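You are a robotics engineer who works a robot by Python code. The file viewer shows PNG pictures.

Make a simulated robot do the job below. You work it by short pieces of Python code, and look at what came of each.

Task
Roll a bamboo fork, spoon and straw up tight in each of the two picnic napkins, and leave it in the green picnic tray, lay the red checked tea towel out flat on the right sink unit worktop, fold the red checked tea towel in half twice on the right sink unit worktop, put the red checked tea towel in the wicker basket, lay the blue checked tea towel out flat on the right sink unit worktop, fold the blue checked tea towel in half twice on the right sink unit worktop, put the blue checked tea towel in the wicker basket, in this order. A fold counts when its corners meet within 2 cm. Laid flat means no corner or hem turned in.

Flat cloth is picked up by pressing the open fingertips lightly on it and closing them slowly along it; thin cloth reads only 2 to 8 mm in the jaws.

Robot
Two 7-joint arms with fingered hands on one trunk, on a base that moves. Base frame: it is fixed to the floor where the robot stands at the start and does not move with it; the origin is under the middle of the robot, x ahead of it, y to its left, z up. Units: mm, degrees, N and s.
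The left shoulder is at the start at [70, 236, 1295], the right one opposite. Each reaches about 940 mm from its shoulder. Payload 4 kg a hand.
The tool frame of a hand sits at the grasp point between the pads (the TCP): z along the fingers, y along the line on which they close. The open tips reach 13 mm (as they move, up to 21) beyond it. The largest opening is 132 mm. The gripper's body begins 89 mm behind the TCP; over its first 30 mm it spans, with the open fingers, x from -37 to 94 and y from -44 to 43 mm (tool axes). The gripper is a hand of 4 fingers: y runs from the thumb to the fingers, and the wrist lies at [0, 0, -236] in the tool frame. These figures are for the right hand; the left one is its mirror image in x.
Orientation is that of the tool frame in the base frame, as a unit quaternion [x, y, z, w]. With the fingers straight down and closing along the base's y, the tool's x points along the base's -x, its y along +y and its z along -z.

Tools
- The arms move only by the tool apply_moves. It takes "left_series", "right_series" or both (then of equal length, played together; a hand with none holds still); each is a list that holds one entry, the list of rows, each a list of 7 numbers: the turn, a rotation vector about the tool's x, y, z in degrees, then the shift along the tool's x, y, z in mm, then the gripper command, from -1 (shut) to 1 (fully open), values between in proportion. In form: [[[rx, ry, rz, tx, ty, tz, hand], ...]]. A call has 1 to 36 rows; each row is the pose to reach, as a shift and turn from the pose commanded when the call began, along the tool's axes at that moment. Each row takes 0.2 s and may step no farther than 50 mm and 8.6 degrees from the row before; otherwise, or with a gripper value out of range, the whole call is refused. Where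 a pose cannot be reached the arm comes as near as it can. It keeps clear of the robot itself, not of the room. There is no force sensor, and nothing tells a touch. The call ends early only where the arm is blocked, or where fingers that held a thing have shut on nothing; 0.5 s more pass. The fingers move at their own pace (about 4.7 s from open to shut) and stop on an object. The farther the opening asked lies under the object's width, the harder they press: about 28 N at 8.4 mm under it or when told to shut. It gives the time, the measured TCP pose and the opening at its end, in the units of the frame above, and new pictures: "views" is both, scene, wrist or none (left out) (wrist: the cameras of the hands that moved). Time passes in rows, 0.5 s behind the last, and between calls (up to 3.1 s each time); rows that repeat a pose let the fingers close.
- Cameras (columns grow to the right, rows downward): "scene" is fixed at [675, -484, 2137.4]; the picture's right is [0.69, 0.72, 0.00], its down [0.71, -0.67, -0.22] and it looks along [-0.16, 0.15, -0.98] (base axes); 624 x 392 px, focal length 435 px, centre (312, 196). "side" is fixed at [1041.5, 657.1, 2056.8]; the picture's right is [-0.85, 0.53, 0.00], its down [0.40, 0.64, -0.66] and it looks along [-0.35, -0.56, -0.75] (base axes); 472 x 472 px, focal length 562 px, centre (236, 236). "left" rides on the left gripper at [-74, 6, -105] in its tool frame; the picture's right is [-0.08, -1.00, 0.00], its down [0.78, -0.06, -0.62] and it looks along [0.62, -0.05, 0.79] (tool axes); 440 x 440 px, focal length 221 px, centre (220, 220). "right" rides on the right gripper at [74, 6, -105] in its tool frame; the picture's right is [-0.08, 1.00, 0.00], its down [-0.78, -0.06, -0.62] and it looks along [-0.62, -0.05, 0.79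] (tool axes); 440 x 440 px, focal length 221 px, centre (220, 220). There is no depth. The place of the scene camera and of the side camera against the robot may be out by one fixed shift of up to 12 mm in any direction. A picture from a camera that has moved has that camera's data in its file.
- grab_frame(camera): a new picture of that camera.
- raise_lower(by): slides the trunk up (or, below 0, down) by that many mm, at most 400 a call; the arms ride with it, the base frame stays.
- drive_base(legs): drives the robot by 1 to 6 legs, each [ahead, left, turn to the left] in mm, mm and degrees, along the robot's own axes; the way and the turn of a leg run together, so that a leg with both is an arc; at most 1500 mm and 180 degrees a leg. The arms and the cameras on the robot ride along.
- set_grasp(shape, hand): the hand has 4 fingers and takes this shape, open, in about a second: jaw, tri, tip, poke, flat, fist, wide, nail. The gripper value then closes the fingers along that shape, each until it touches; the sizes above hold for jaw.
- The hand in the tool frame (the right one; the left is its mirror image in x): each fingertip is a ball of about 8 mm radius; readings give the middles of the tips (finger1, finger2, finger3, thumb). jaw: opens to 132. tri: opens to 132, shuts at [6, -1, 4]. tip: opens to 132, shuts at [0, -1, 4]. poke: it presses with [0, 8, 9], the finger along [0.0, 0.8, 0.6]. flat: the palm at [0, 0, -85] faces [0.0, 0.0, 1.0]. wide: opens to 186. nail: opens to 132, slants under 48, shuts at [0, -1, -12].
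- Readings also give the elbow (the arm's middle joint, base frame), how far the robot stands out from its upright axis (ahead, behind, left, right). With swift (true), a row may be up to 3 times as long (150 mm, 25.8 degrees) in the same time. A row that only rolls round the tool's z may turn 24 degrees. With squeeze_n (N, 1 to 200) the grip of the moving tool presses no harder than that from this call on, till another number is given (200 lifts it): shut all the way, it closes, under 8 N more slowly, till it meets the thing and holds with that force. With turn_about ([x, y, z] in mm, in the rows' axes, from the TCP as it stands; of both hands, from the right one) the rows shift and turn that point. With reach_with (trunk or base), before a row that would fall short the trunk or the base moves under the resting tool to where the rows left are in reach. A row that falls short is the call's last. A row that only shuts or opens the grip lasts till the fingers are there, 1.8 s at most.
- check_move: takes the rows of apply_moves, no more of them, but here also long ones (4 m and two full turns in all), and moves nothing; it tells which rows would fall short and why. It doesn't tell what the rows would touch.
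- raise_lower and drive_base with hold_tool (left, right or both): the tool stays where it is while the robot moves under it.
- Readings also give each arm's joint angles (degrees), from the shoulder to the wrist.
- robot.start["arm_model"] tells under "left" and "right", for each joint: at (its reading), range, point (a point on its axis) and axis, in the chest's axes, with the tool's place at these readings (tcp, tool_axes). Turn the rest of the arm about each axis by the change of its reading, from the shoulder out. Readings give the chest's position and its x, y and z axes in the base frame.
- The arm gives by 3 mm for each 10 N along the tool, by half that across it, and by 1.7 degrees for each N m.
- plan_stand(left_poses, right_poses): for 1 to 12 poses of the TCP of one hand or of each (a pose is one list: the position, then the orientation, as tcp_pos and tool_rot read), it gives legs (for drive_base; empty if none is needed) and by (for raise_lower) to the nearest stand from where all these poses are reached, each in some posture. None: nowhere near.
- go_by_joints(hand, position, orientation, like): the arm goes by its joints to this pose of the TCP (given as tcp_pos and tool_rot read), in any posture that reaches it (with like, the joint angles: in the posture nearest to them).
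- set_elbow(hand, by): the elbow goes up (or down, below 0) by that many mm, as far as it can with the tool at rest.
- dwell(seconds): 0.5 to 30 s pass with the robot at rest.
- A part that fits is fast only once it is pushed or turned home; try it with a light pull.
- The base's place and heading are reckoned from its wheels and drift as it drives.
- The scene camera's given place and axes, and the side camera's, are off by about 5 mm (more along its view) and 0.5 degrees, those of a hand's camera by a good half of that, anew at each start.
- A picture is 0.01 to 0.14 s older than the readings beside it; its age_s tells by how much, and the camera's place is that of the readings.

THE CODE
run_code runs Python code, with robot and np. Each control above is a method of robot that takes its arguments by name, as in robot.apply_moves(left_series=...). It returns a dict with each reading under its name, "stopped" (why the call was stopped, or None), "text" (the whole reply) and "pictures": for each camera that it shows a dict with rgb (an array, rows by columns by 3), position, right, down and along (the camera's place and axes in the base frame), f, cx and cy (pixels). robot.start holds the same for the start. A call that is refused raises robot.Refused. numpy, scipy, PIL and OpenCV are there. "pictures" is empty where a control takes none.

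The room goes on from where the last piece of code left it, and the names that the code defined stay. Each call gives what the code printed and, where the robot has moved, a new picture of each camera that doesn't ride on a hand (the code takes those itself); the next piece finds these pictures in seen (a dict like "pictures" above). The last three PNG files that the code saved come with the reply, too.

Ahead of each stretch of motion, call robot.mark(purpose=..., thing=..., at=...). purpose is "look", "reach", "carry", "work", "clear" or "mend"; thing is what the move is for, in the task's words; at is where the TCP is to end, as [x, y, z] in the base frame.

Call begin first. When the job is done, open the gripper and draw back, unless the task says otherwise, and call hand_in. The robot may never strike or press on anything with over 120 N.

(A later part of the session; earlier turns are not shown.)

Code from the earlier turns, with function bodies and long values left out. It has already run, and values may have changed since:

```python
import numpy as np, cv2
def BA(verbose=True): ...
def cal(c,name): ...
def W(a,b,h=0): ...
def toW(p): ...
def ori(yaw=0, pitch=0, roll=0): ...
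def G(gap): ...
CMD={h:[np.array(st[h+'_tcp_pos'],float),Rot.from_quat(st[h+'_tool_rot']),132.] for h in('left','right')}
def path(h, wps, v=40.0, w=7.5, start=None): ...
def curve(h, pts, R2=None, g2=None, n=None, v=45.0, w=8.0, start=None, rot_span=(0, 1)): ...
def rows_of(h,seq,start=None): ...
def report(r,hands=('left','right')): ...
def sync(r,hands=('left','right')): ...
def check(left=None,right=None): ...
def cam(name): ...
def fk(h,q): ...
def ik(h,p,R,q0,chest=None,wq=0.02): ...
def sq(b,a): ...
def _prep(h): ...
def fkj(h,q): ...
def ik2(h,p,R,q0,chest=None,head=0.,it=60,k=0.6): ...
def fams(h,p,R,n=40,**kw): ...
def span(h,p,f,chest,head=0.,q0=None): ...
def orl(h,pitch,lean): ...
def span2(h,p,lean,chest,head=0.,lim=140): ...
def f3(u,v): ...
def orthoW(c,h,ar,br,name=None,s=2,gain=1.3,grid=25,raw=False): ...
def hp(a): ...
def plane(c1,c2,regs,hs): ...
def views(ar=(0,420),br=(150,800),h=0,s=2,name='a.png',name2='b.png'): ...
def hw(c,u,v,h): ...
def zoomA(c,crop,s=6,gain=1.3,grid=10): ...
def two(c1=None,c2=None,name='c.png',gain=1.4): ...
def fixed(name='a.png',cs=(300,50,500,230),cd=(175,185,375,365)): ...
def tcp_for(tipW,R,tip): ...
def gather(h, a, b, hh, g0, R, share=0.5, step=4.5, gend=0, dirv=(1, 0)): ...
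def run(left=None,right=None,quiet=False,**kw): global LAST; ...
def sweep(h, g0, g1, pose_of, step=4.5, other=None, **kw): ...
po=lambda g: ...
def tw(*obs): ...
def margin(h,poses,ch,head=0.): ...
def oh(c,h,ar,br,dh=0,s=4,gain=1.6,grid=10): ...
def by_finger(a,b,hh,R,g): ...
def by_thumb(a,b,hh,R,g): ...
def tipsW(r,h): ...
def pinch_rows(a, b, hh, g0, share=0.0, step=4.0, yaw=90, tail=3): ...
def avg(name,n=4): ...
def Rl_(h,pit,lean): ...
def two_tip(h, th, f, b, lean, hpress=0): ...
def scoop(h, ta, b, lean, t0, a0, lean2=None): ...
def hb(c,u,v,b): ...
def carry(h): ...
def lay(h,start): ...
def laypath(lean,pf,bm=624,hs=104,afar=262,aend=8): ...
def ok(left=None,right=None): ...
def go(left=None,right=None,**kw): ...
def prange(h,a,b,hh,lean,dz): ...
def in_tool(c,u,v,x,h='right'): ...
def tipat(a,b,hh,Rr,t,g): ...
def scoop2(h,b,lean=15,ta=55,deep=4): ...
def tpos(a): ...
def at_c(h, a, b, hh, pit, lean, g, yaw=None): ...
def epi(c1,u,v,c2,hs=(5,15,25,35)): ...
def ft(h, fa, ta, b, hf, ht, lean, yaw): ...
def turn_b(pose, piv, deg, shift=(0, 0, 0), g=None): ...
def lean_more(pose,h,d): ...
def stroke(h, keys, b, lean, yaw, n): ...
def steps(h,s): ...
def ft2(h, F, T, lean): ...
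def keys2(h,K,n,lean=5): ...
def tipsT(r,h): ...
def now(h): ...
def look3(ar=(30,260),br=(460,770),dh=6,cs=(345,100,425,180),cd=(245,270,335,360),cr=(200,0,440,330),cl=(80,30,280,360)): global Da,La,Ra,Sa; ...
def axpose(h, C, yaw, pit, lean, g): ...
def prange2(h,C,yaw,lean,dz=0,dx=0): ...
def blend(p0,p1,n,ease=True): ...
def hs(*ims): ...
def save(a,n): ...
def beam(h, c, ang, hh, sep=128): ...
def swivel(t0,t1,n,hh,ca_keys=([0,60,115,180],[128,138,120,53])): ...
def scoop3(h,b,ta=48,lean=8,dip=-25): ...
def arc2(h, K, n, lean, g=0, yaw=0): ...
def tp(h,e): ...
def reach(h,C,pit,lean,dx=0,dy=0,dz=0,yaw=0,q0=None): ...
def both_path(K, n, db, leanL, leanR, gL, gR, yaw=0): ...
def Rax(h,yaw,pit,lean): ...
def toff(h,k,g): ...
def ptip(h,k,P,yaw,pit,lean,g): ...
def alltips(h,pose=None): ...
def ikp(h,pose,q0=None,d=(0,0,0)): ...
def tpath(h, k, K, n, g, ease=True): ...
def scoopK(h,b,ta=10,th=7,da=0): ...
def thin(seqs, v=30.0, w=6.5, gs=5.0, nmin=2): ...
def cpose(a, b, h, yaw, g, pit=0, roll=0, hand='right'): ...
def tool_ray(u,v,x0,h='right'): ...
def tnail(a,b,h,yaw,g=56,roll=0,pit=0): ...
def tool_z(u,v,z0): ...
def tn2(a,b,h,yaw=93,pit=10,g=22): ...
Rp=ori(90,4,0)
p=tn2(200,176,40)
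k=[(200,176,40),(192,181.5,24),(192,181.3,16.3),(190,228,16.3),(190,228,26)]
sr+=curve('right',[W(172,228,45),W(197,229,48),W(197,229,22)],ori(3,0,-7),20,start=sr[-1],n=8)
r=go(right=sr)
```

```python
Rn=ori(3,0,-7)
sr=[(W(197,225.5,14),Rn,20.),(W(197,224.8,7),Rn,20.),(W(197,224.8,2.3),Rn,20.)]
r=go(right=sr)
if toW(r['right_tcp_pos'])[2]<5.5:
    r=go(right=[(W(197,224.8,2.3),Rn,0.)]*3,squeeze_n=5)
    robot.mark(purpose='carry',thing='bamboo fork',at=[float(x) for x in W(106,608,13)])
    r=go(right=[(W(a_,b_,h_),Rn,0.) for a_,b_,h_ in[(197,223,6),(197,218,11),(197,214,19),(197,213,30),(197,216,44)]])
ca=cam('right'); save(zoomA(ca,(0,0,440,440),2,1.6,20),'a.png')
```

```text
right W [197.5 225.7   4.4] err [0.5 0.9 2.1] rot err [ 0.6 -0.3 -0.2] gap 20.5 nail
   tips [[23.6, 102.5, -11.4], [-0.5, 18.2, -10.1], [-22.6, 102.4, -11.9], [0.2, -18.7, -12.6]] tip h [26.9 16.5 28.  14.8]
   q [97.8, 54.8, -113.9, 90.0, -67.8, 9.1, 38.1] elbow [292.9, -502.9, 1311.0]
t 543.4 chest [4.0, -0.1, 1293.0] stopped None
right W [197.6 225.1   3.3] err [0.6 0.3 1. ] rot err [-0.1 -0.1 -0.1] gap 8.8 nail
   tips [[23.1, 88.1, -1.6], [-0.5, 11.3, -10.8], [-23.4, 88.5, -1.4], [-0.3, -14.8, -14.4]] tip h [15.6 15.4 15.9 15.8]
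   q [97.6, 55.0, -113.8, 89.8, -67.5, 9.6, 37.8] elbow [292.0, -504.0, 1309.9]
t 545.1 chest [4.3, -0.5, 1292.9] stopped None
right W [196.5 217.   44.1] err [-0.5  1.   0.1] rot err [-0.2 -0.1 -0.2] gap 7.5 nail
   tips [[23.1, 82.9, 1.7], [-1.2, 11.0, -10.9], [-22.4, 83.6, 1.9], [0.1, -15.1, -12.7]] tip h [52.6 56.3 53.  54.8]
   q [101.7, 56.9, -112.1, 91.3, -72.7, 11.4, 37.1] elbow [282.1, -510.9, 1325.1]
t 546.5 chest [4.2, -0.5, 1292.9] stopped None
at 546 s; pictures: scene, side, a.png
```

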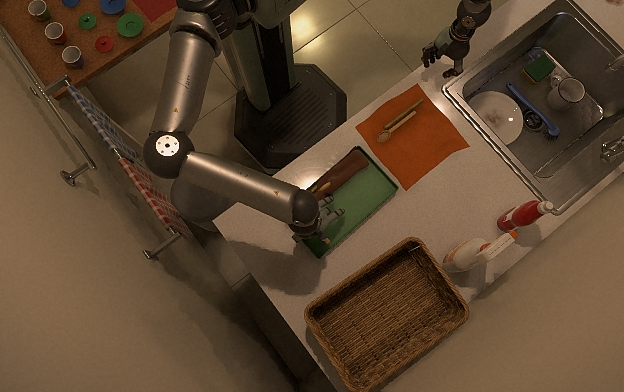

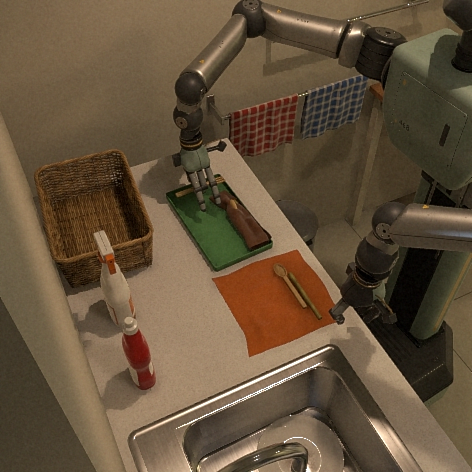

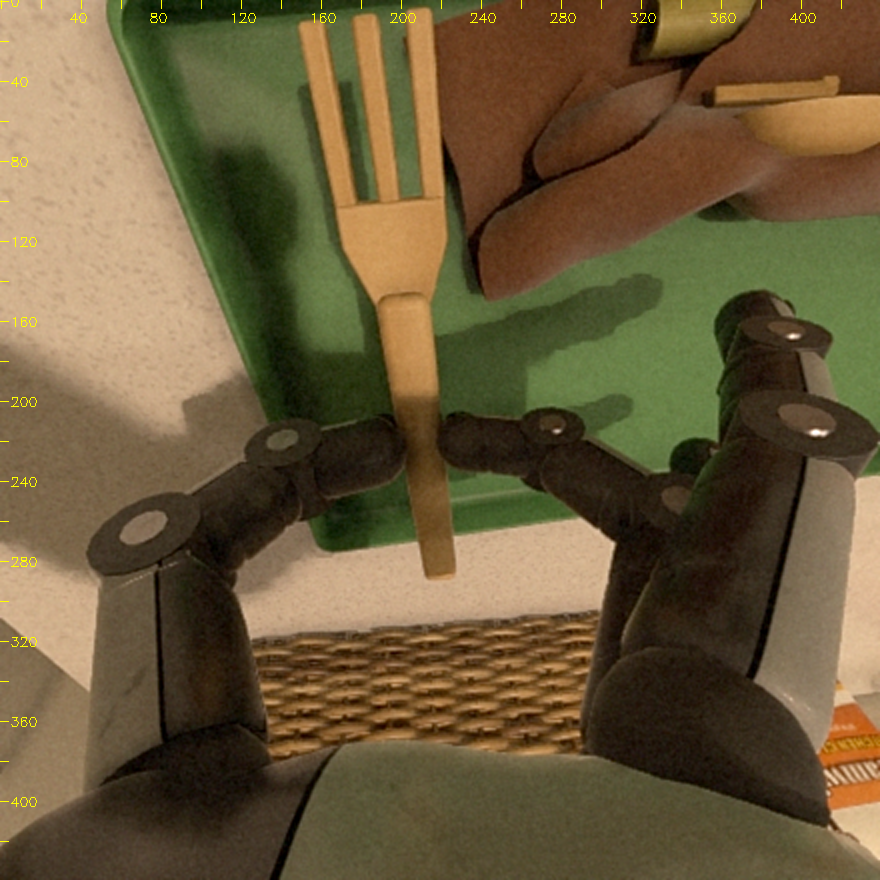

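```python
sr=curve('right',[W(195,280,100),W(118,545,100),W(106,609,55),W(106,609,19)],ori(89.5,9,0),0,n=16,rot_span=(0.05,0.85))
r=go(right=sr)
if r:
    ca=avg('right'); cb=avg('left')
    save(hs(oh(ca,'right',(60,160),(500,740),dh=14,s=3.7),oh(cb,'left',(60,160),(500,740),dh=14,s=3.7)),'a.png')
```

```text
right W [105.6 609.3  19.5] err [-0.4  0.3  0.5] rot err [ 0.2  0.  -0.1] gap 7.5 nail
   tips [[23.3, 81.9, 1.2], [0.0, 11.2, -10.1], [-22.4, 83.6, 1.9], [0.1, -15.1, -12.7]] tip h [30.9 31.2 30.5 29.7]
   q [100.6, 0.5, -115.9, 81.4, -66.3, 23.0, -2.4] elbow [414.0, -209.9, 1344.0]
t 550.9 chest [5.1, 1.7, 1293.4] stopped None
at 551 s; pictures: scene, side, a.png
```

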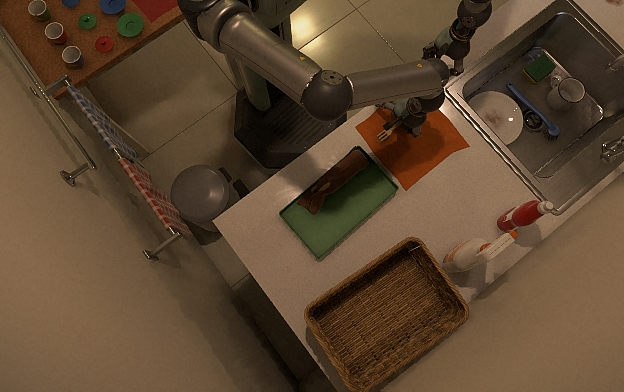

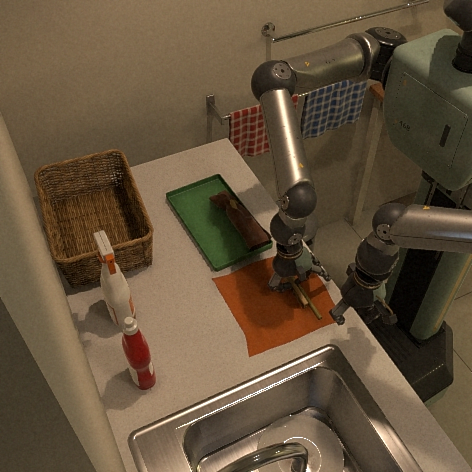

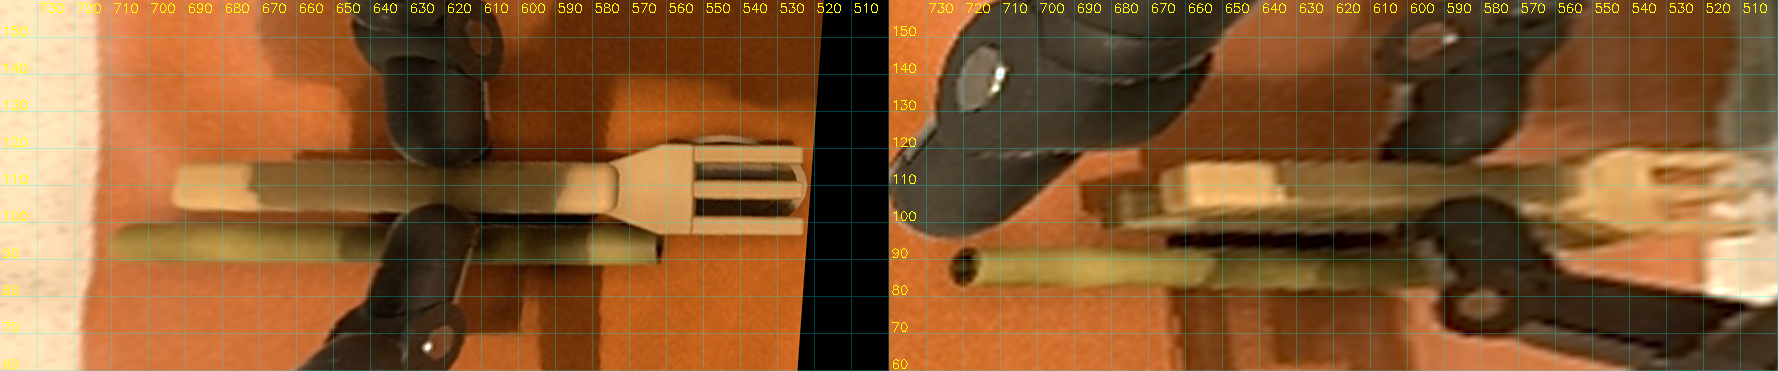

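```python
Rp=CMD['right'][1]
sr=[(W(106,609,15.5),Rp,0.),(W(106,609,13.2),Rp,0.)]+[(W(106,609,13.2),Rp,22.)]*2
r=go(right=sr)
robot.mark(purpose='clear',thing='bamboo fork',at=[float(x) for x in W(70,590,65)])
sr=curve('right',[W(106,609,50),W(70,585,65)],ori(90,0,-4),22,n=6)
r=go(right=sr,quiet=True)
r=robot.set_grasp(shape='jaw',hand='right'); CMD['right'][2]=132.; LAST=r
ca=avg('right'); cb=avg('left')
save(hs(oh(ca,'right',(10,180),(480,760),dh=6,s=3.2),oh(cb,'left',(10,180),(480,760),dh=6,s=3.2)),'a.png')
Sa=cal(avg('scene'),'scene'); Da=cal(avg('side'),'side')
save(hs(orthoW(Sa,3,(-30,320),(440,800),s=2.4,gain=1.7,grid=25),orthoW(Da,3,(-30,320),(440,800),s=2.4,gain=1.5,grid=25)),'b.png')
```

```text
right W [105.6 609.3  13.4] err [-0.4  0.3  0.2] rot err [ 0.2  0.  -0.1] gap 22.7 nail
   tips [[22.3, 102.7, -11.4], [0.4, 20.0, -9.8], [-23.1, 101.2, -12.1], [0.8, -20.9, -12.5]] tip h [40.5 26.2 40.9 22.5]
   q [100.0, 0.3, -116.2, 81.0, -66.0, 22.6, -2.6] elbow [414.9, -209.1, 1340.0]
t 553.2 chest [5.0, 1.7, 1293.4] stopped None
at 556 s; pictures: scene, side, a.png, b.png
```

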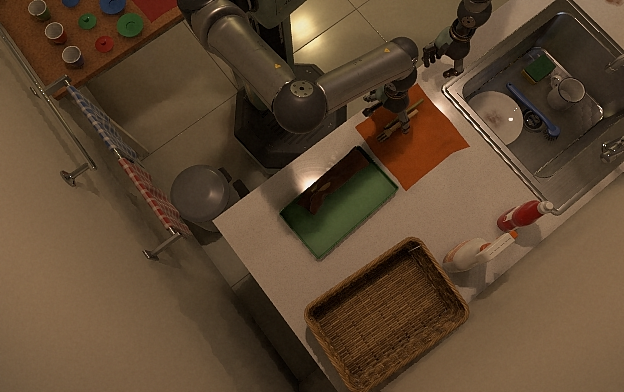

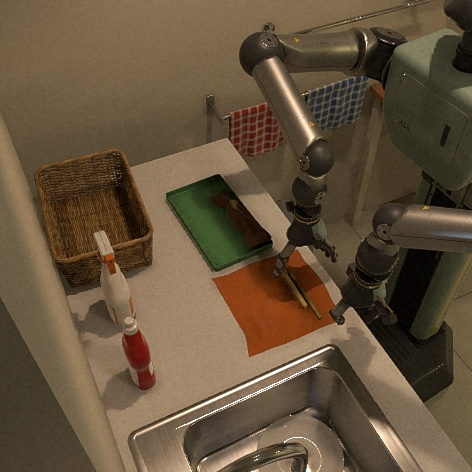

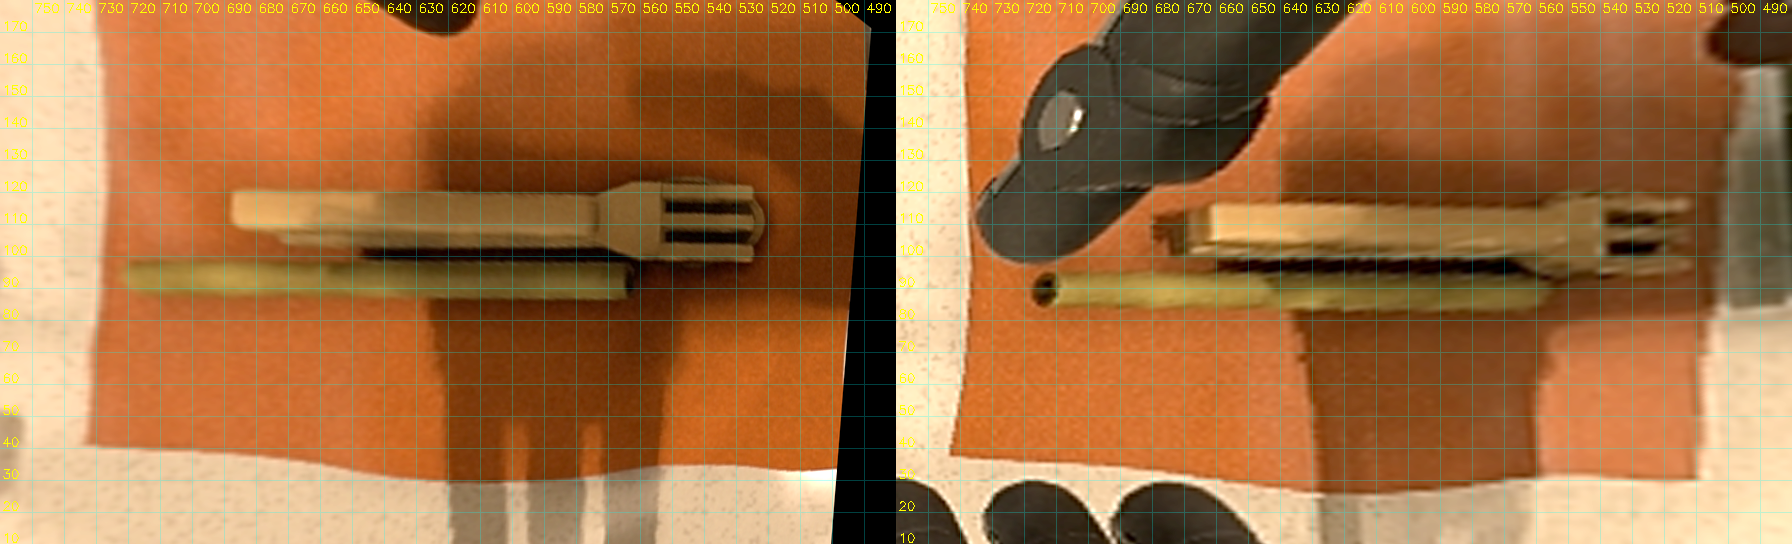

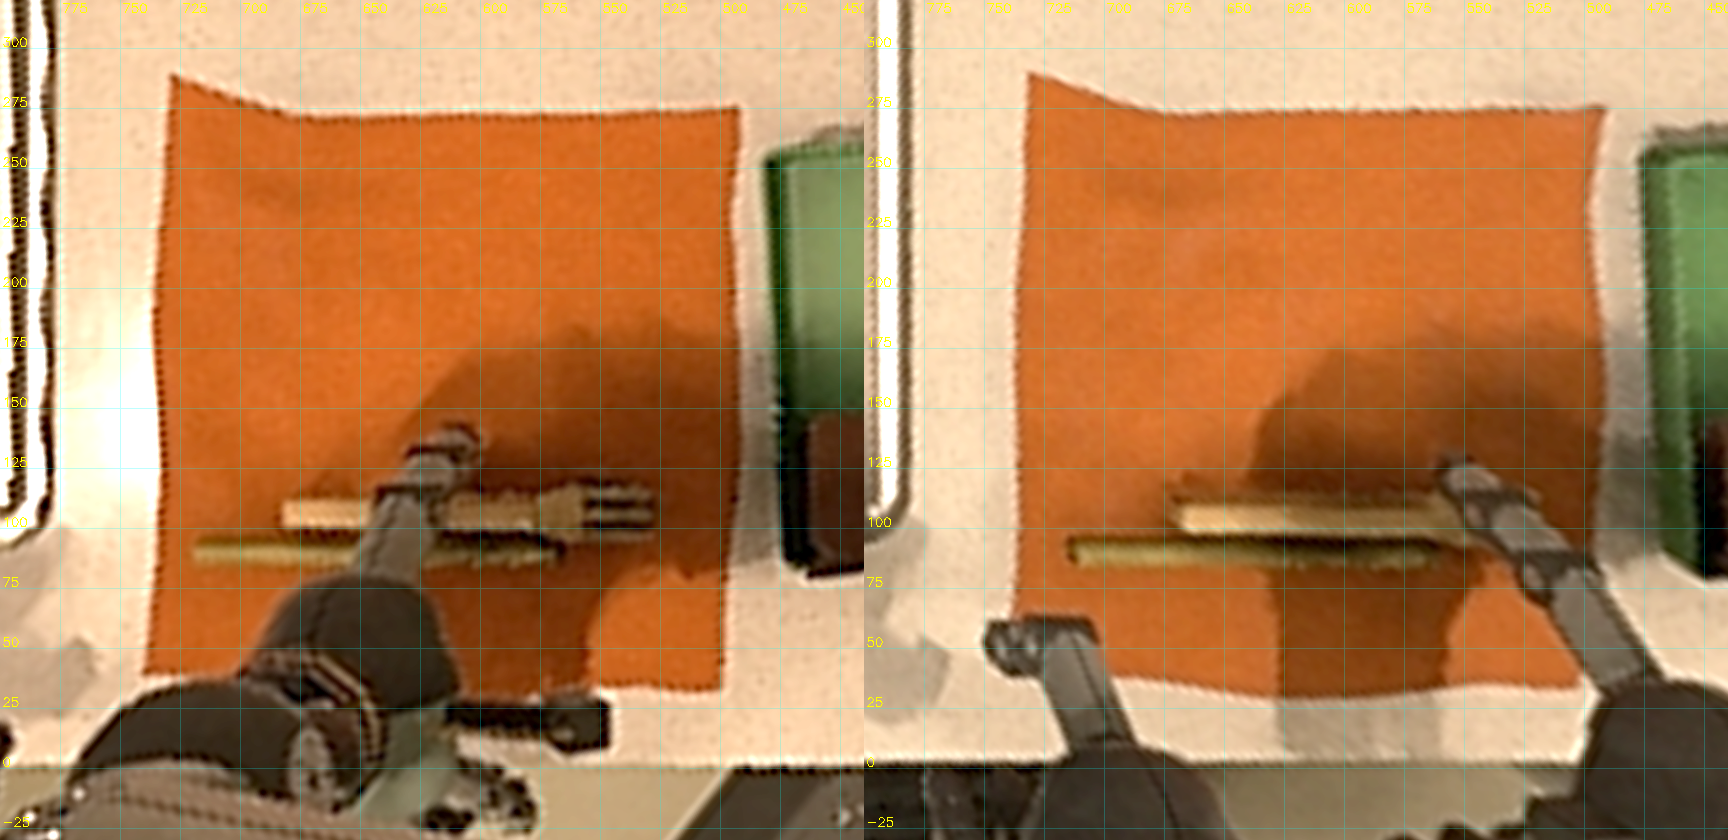

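```python
robot.mark(purpose='reach',thing='orange picnic napkin',at=[float(x) for x in W(0,556,6)])
BB={'left':686,'right':556}; DA={'left':-2.5,'right':0}; LN={'left':3,'right':4}
q={}
for h in('left','right'):
    b=BB[h]; d=DA[h]; n0=now(h)
    K=[n0,(-28+d,b+(n0[1]-b)*0.25,40,72+d,b+(n0[1]-b)*0.25,46),(-20+d,b,6,66+d,b,20),(-14+d,b,-9.5,65+d,b,6.3)]
    q[h]=keys2(h,K,150,(5 if h=='left' else 4,LN[h]))
r=go(**thin(q,v=22,gs=5.2),squeeze_n=10)
if r:
    print(tipsT(r,'left'),tipsT(r,'right'))
    q={}
    for h in('left','right'):
        b=BB[h]; d=DA[h]; th=6.6 if h=='left' else 6.2
        K=[now(h),(-12+d,b,-9.5,39+d,b,th),(-11+d,b,-9,26+d,b,th),(-11+d,b,-6.5,18+d,b,th),(-10.5+d,b,-2.5,12+d,b,th+0.7)]
        q[h]=keys2(h,K,150,LN[h])
    r=go(**thin(q,gs=4.2))
    cr,cl=two()
```

```text
left W [ 21.6 687.5   2.4] err [0.4 1.3 1.8] rot err [0.6 0.  0.1] gap 63.4 jaw
   tips [[-22.8, 39.2, 5.4], [0.2, 38.9, 5.2], [22.6, 39.0, 5.1], [0.0, -42.6, 2.6]] tip h [-11.7 -10.2  -9.    8.1]
   q [105.9, 30.4, -124.7, 129.1, -57.2, -16.3, -3.8] elbow [376.1, 388.9, 1362.0]
right W [ 23.5 555.9   6.5] err [-0.2  0.2  0.4] rot err [ 0.3 -0.1 -0. ] gap 62.7 jaw
   tips [[23.8, 38.6, 4.5], [0.0, 38.8, 5.2], [-23.3, 39.4, 4.8], [-0.2, -41.7, 3.1]] tip h [-6.9 -5.9 -4.1 11.4]
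   q [101.5, 10.3, -115.3, 120.9, -65.0, -13.6, 23.3] elbow [413.1, -268.9, 1350.0]
t 559.8 chest [3.9, 0.4, 1293.4] stopped None
[[-15.5 710.1  -9.7]
 [-15.5 687.1  -8.2]
 [-15.9 664.7  -7. ]
 [ 63.9 687.3  10.1]] [[-13.2 532.4 -10.4]
 [-13.6 556.2  -9.4]
 [-14.6 579.4  -7.6]
 [ 65.1 556.3   7.9]]
left W [ -4.  687.7   4.9] err [0.3 1.4 0.7] rot err [0.  0.2 0.1] gap 13.6 jaw
   tips [[-23.4, 9.9, 3.1], [0.2, 8.8, 2.7], [22.6, 9.6, 2.8], [-0.1, -10.6, 0.0]] tip h [-2.8 -0.8 -0.   8.8]
   q [104.0, 28.8, -126.5, 139.3, -60.1, -35.0, 6.4] elbow [381.9, 381.0, 1353.0]
right W [ -2.6 556.8   9.3] err [-0.8  1.2 -0.3] rot err [-0.   0.1  0.1] gap 13.2 jaw
   tips [[23.3, 10.8, 2.8], [-1.1, 11.1, 2.7], [-22.9, 10.7, 2.9], [0.6, -9.4, 0.0]] tip h [ 1.4  3.   4.3 12.5]
   q [102.6, 1.2, -117.1, 128.1, -71.3, -24.2, 40.2] elbow [412.9, -215.0, 1357.0]
t 563.1 chest [4.1, 0.7, 1294.2] stopped None
at 563 s; pictures: scene, side, c.png
```

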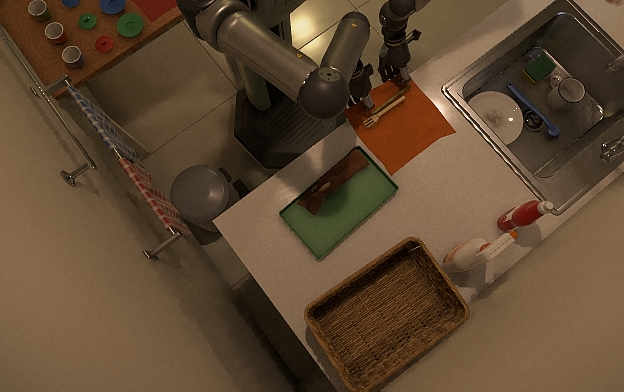

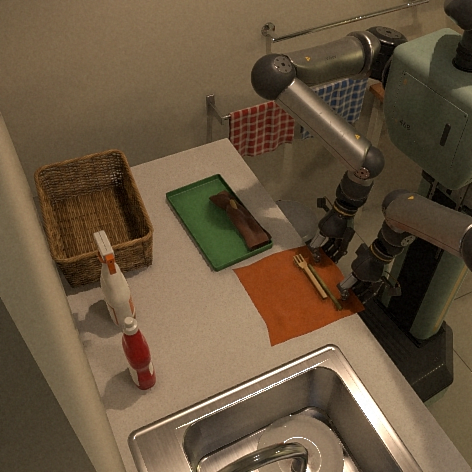

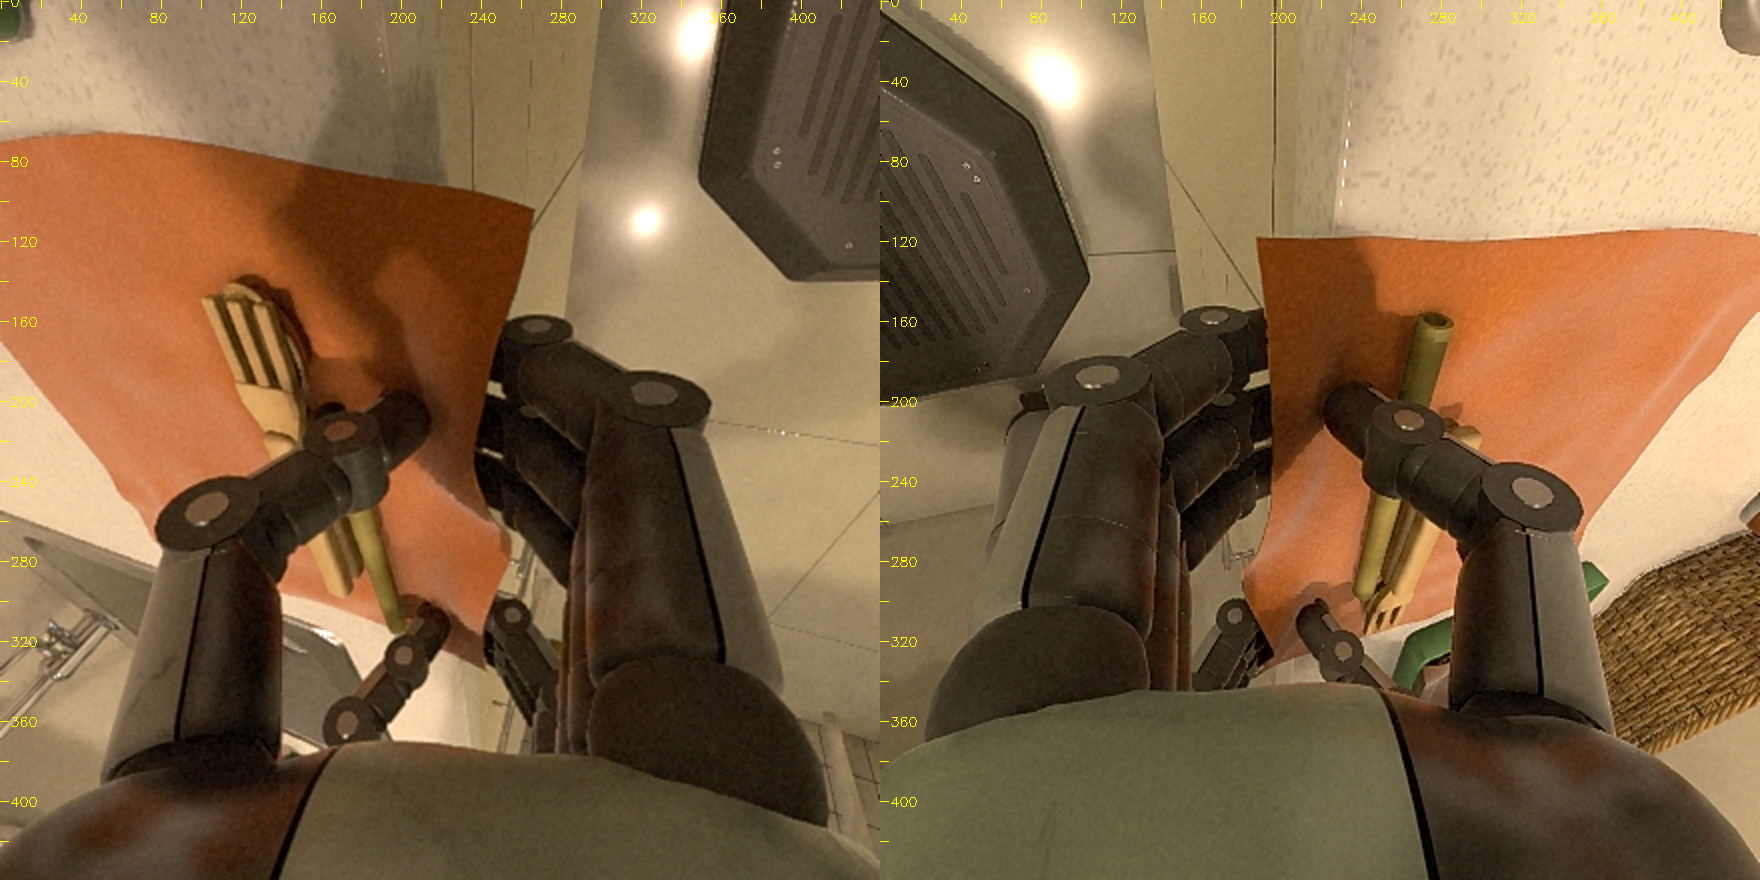

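```python
pl=axpose('left',(-3,686,7),0,-22,3,0); pr=axpose('right',(-1,556,7),0,-22,4,0)
r=go(left=blend(CMD['left'],pl,2)+[pl]*2,right=blend(CMD['right'],pr,2)+[pr]*2,squeeze_n=5)
cr,cl=two()
save(hs(oh(cr,'right',(-30,110),(480,760),dh=8,s=3.2),oh(cl,'left',(-30,110),(480,760),dh=8,s=3.2)),'a.png')
```

```text
left W [ -5.  686.9   8.5] err [ 0.6  0.6 -0.3] rot err [0.2 0.2 0.2] gap 1.8 jaw
   tips [[-23.1, 6.6, 4.0], [-0.2, 6.9, 5.5], [23.7, 4.6, 3.4], [-0.6, -9.0, 2.1]] tip h [1.1 0.8 4.8 9.9]
   q [104.5, 28.1, -126.3, 140.2, -61.0, -35.6, 8.1] elbow [383.0, 377.1, 1354.9]
right W [ -4.2 556.4  14.2] err [-0.6  0.7 -0.1] rot err [0.1 0.2 0.1] gap 0.0 jaw
   tips [[23.2, 4.9, 3.9], [-0.2, 8.8, 5.1], [-24.0, 4.7, 4.2], [0.5, -8.2, 2.9]] tip h [ 7.3  6.2 10.1 14.6]
   q [105.0, -1.2, -118.3, 129.4, -71.0, -24.6, 43.7] elbow [408.9, -200.0, 1369.1]
t 566.6 chest [4.0, 0.9, 1293.6] stopped None
at 567 s; pictures: scene, side, c.png, a.png
```

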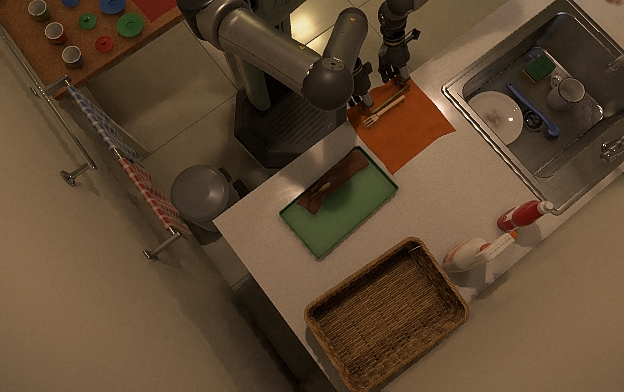

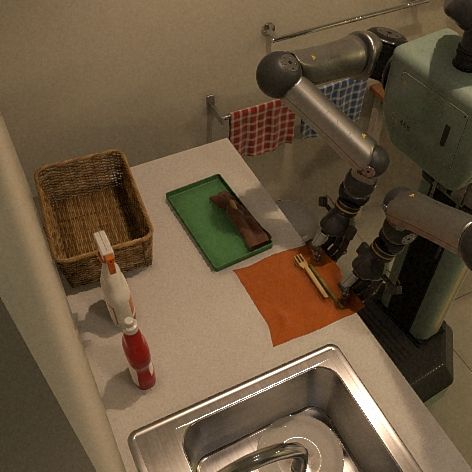

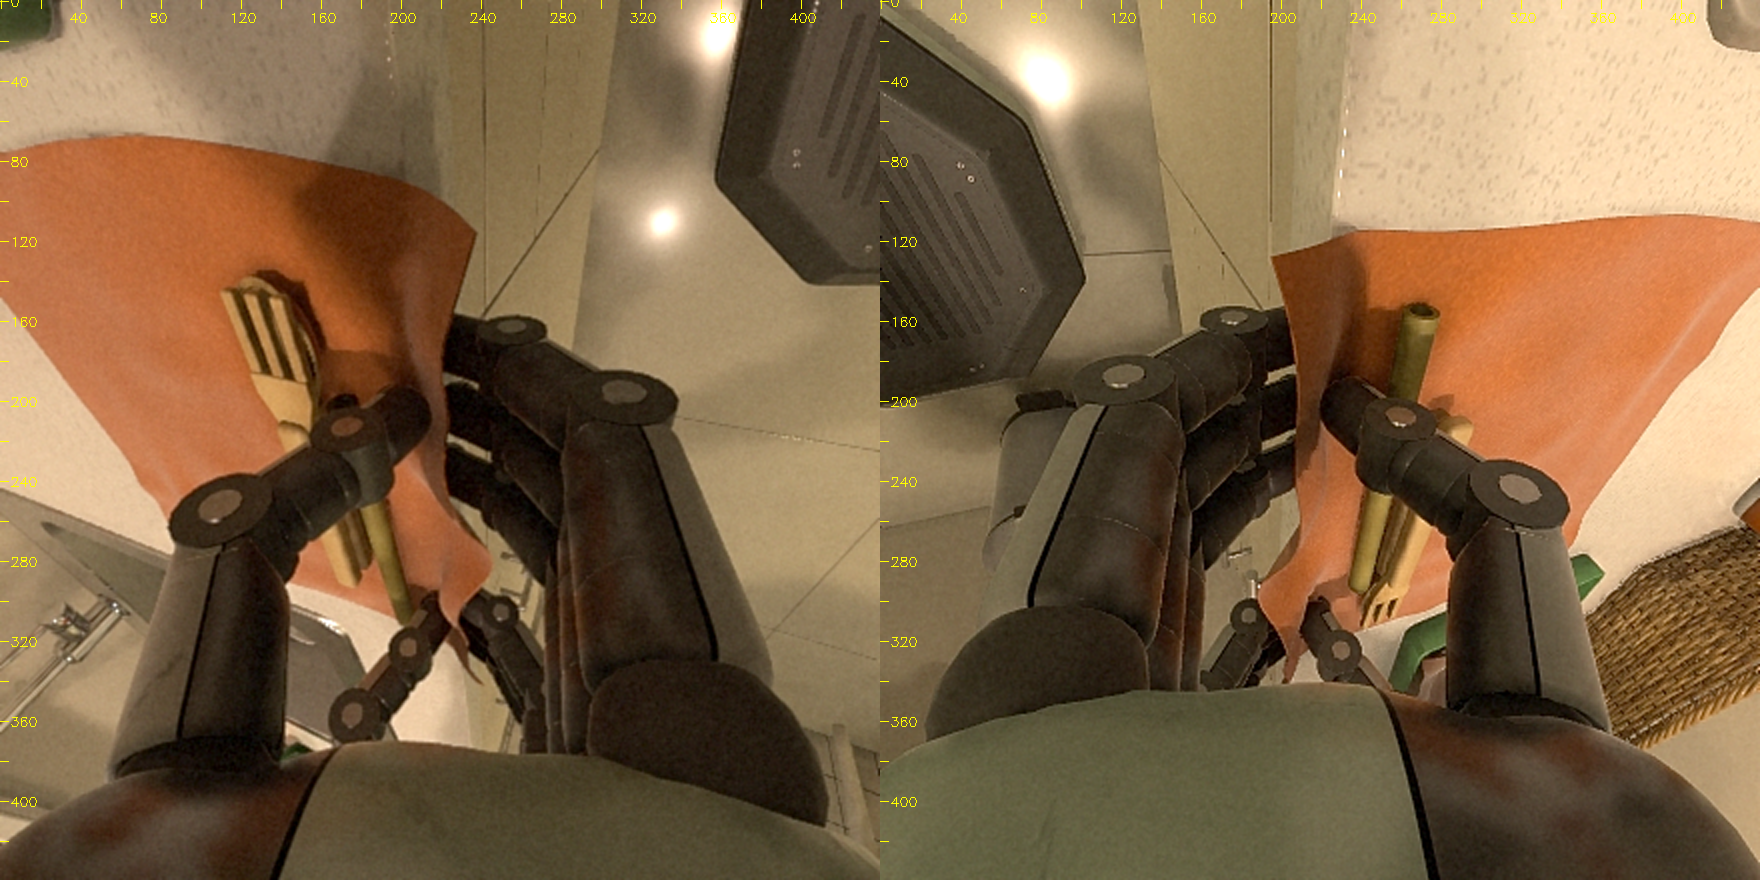

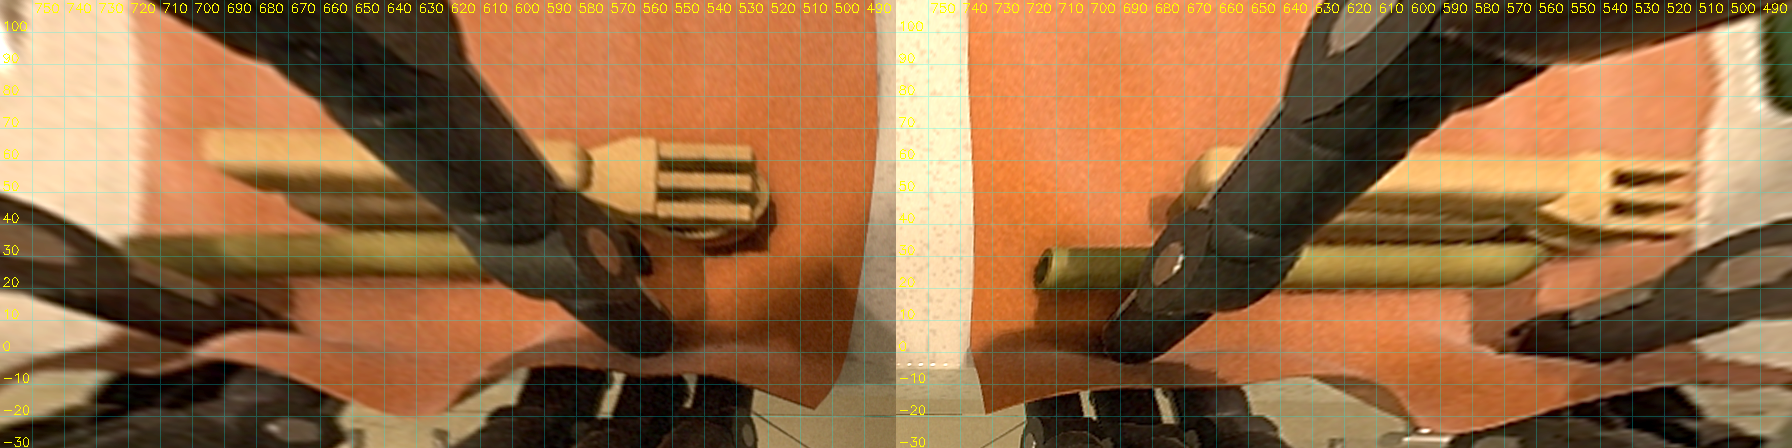

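```python
robot.mark(purpose='work',thing='orange picnic napkin',at=[float(x) for x in W(57,556,35)])
K=np.array([(-1,0,7,-22),(4,0,19,-15),(16,0,28,-4),(32,0,32,6),(46,0,31,14),(57,0,27.5,20)],float)
sl=arc2('left',K+[-2.5,686,0,0],11,3,0); sr=arc2('right',K+[0,556,0,0],11,4,0)
r=go(left=sl,right=sr)
cr,cl=two()
```

```text
left W [ 56.2 686.3  29.9] err [ 1.1  0.1 -0.2] rot err [ 0.1 -0.   0.1] gap 1.8 jaw
   tips [[-22.6, 5.2, 4.5], [-0.2, 6.9, 5.5], [23.7, 4.6, 3.4], [-0.6, -9.0, 2.1]] tip h [26.3 27.1 29.4 24.8]
   q [104.9, 20.8, -121.9, 96.1, -67.3, 30.4, -22.9] elbow [396.8, 333.9, 1363.2]
right W [ 57.5 556.4  35.2] err [-0.   0.7 -0.4] rot err [-0.1 -0.  -0.3] gap 0.0 jaw
   tips [[23.3, 4.0, 3.7], [-0.3, 9.4, 5.7], [-22.9, 3.2, 3.7], [1.0, -7.2, 1.6]] tip h [31.5 33.1 34.4 31.2]
   q [101.8, 12.8, -115.5, 93.6, -63.3, 30.2, -2.3] elbow [410.0, -285.0, 1350.9]
t 569.7 chest [5.8, 0.3, 1292.8] stopped None
at 570 s; pictures: scene, side, c.png
```

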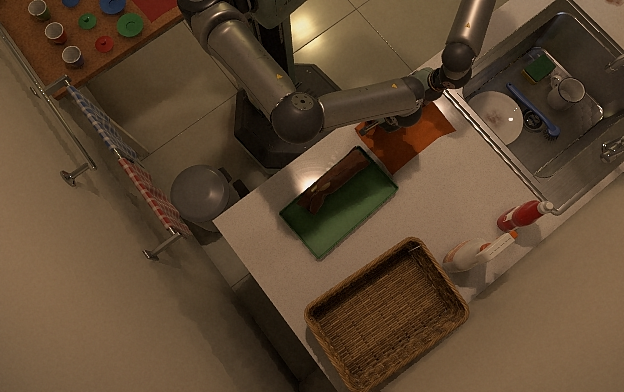

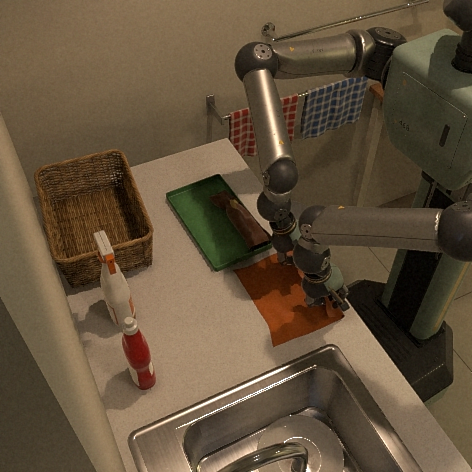

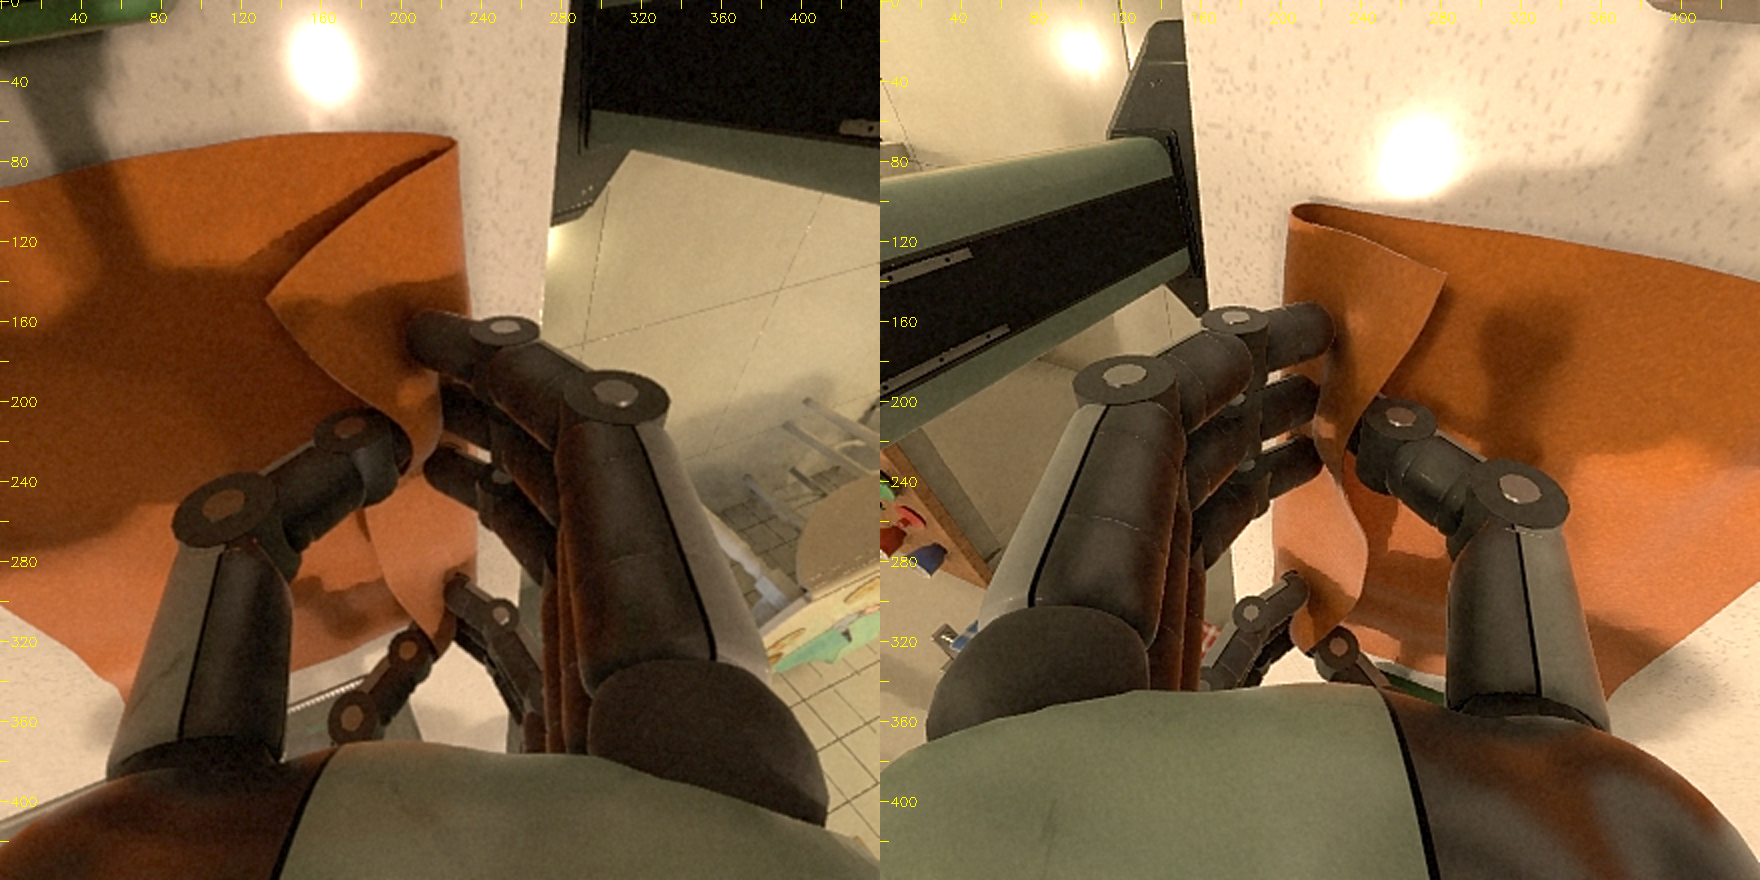

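```python
print(np.round(now('left'),1),np.round(now('right'),1))
q={}
for h in('left','right'):
    b=BB[h]; d=DA[h]
    K=[now(h),(50+d,b,30,78+d,b,20),(53+d,b,29,92+d,b,16),(55+d,b,28,106+d,b,14)]
    q[h]=keys2(h,K,100,LN[h])
r=go(**thin(q,gs=4.5),squeeze_n=10)
cr,cl=two()
save(hs(oh(cr,'right',(0,140),(480,760),dh=10,s=3.2),oh(cl,'left',(0,140),(480,760),dh=10,s=3.2)),'a.png')
```

```text
[ 45.9 686.   30.1  63.1 686.   24.9] [ 48.4 556.   30.1  65.6 556.   24.9]
left W [ 78.6 686.3  23.7] err [0.3 0.1 0.1] rot err [-0.2 -0.1  0.1] gap 35.2 jaw
   tips [[-22.9, 25.6, 4.6], [0.4, 25.2, 4.1], [22.9, 25.9, 5.1], [-0.1, -27.4, 3.3]] tip h [25.5 27.  27.3 12.7]
   q [104.5, 20.0, -122.2, 93.8, -66.2, 27.9, -24.0] elbow [398.9, 329.0, 1361.0]
right W [ 80.2 556.3  29. ] err [-0.6  0.6 -0.1] rot err [ 0.1  0.2 -0.2] gap 34.5 jaw
   tips [[22.2, 24.8, 4.7], [0.1, 26.2, 5.1], [-23.2, 25.0, 6.1], [0.4, -27.5, 3.5]] tip h [30.  31.4 31.7 17.9]
   q [102.1, 11.8, -116.5, 91.6, -62.8, 27.5, -3.6] elbow [410.9, -279.1, 1352.0]
t 574.4 chest [5.4, 0.5, 1292.8] stopped None
at 574 s; pictures: scene, side, c.png, a.png
```

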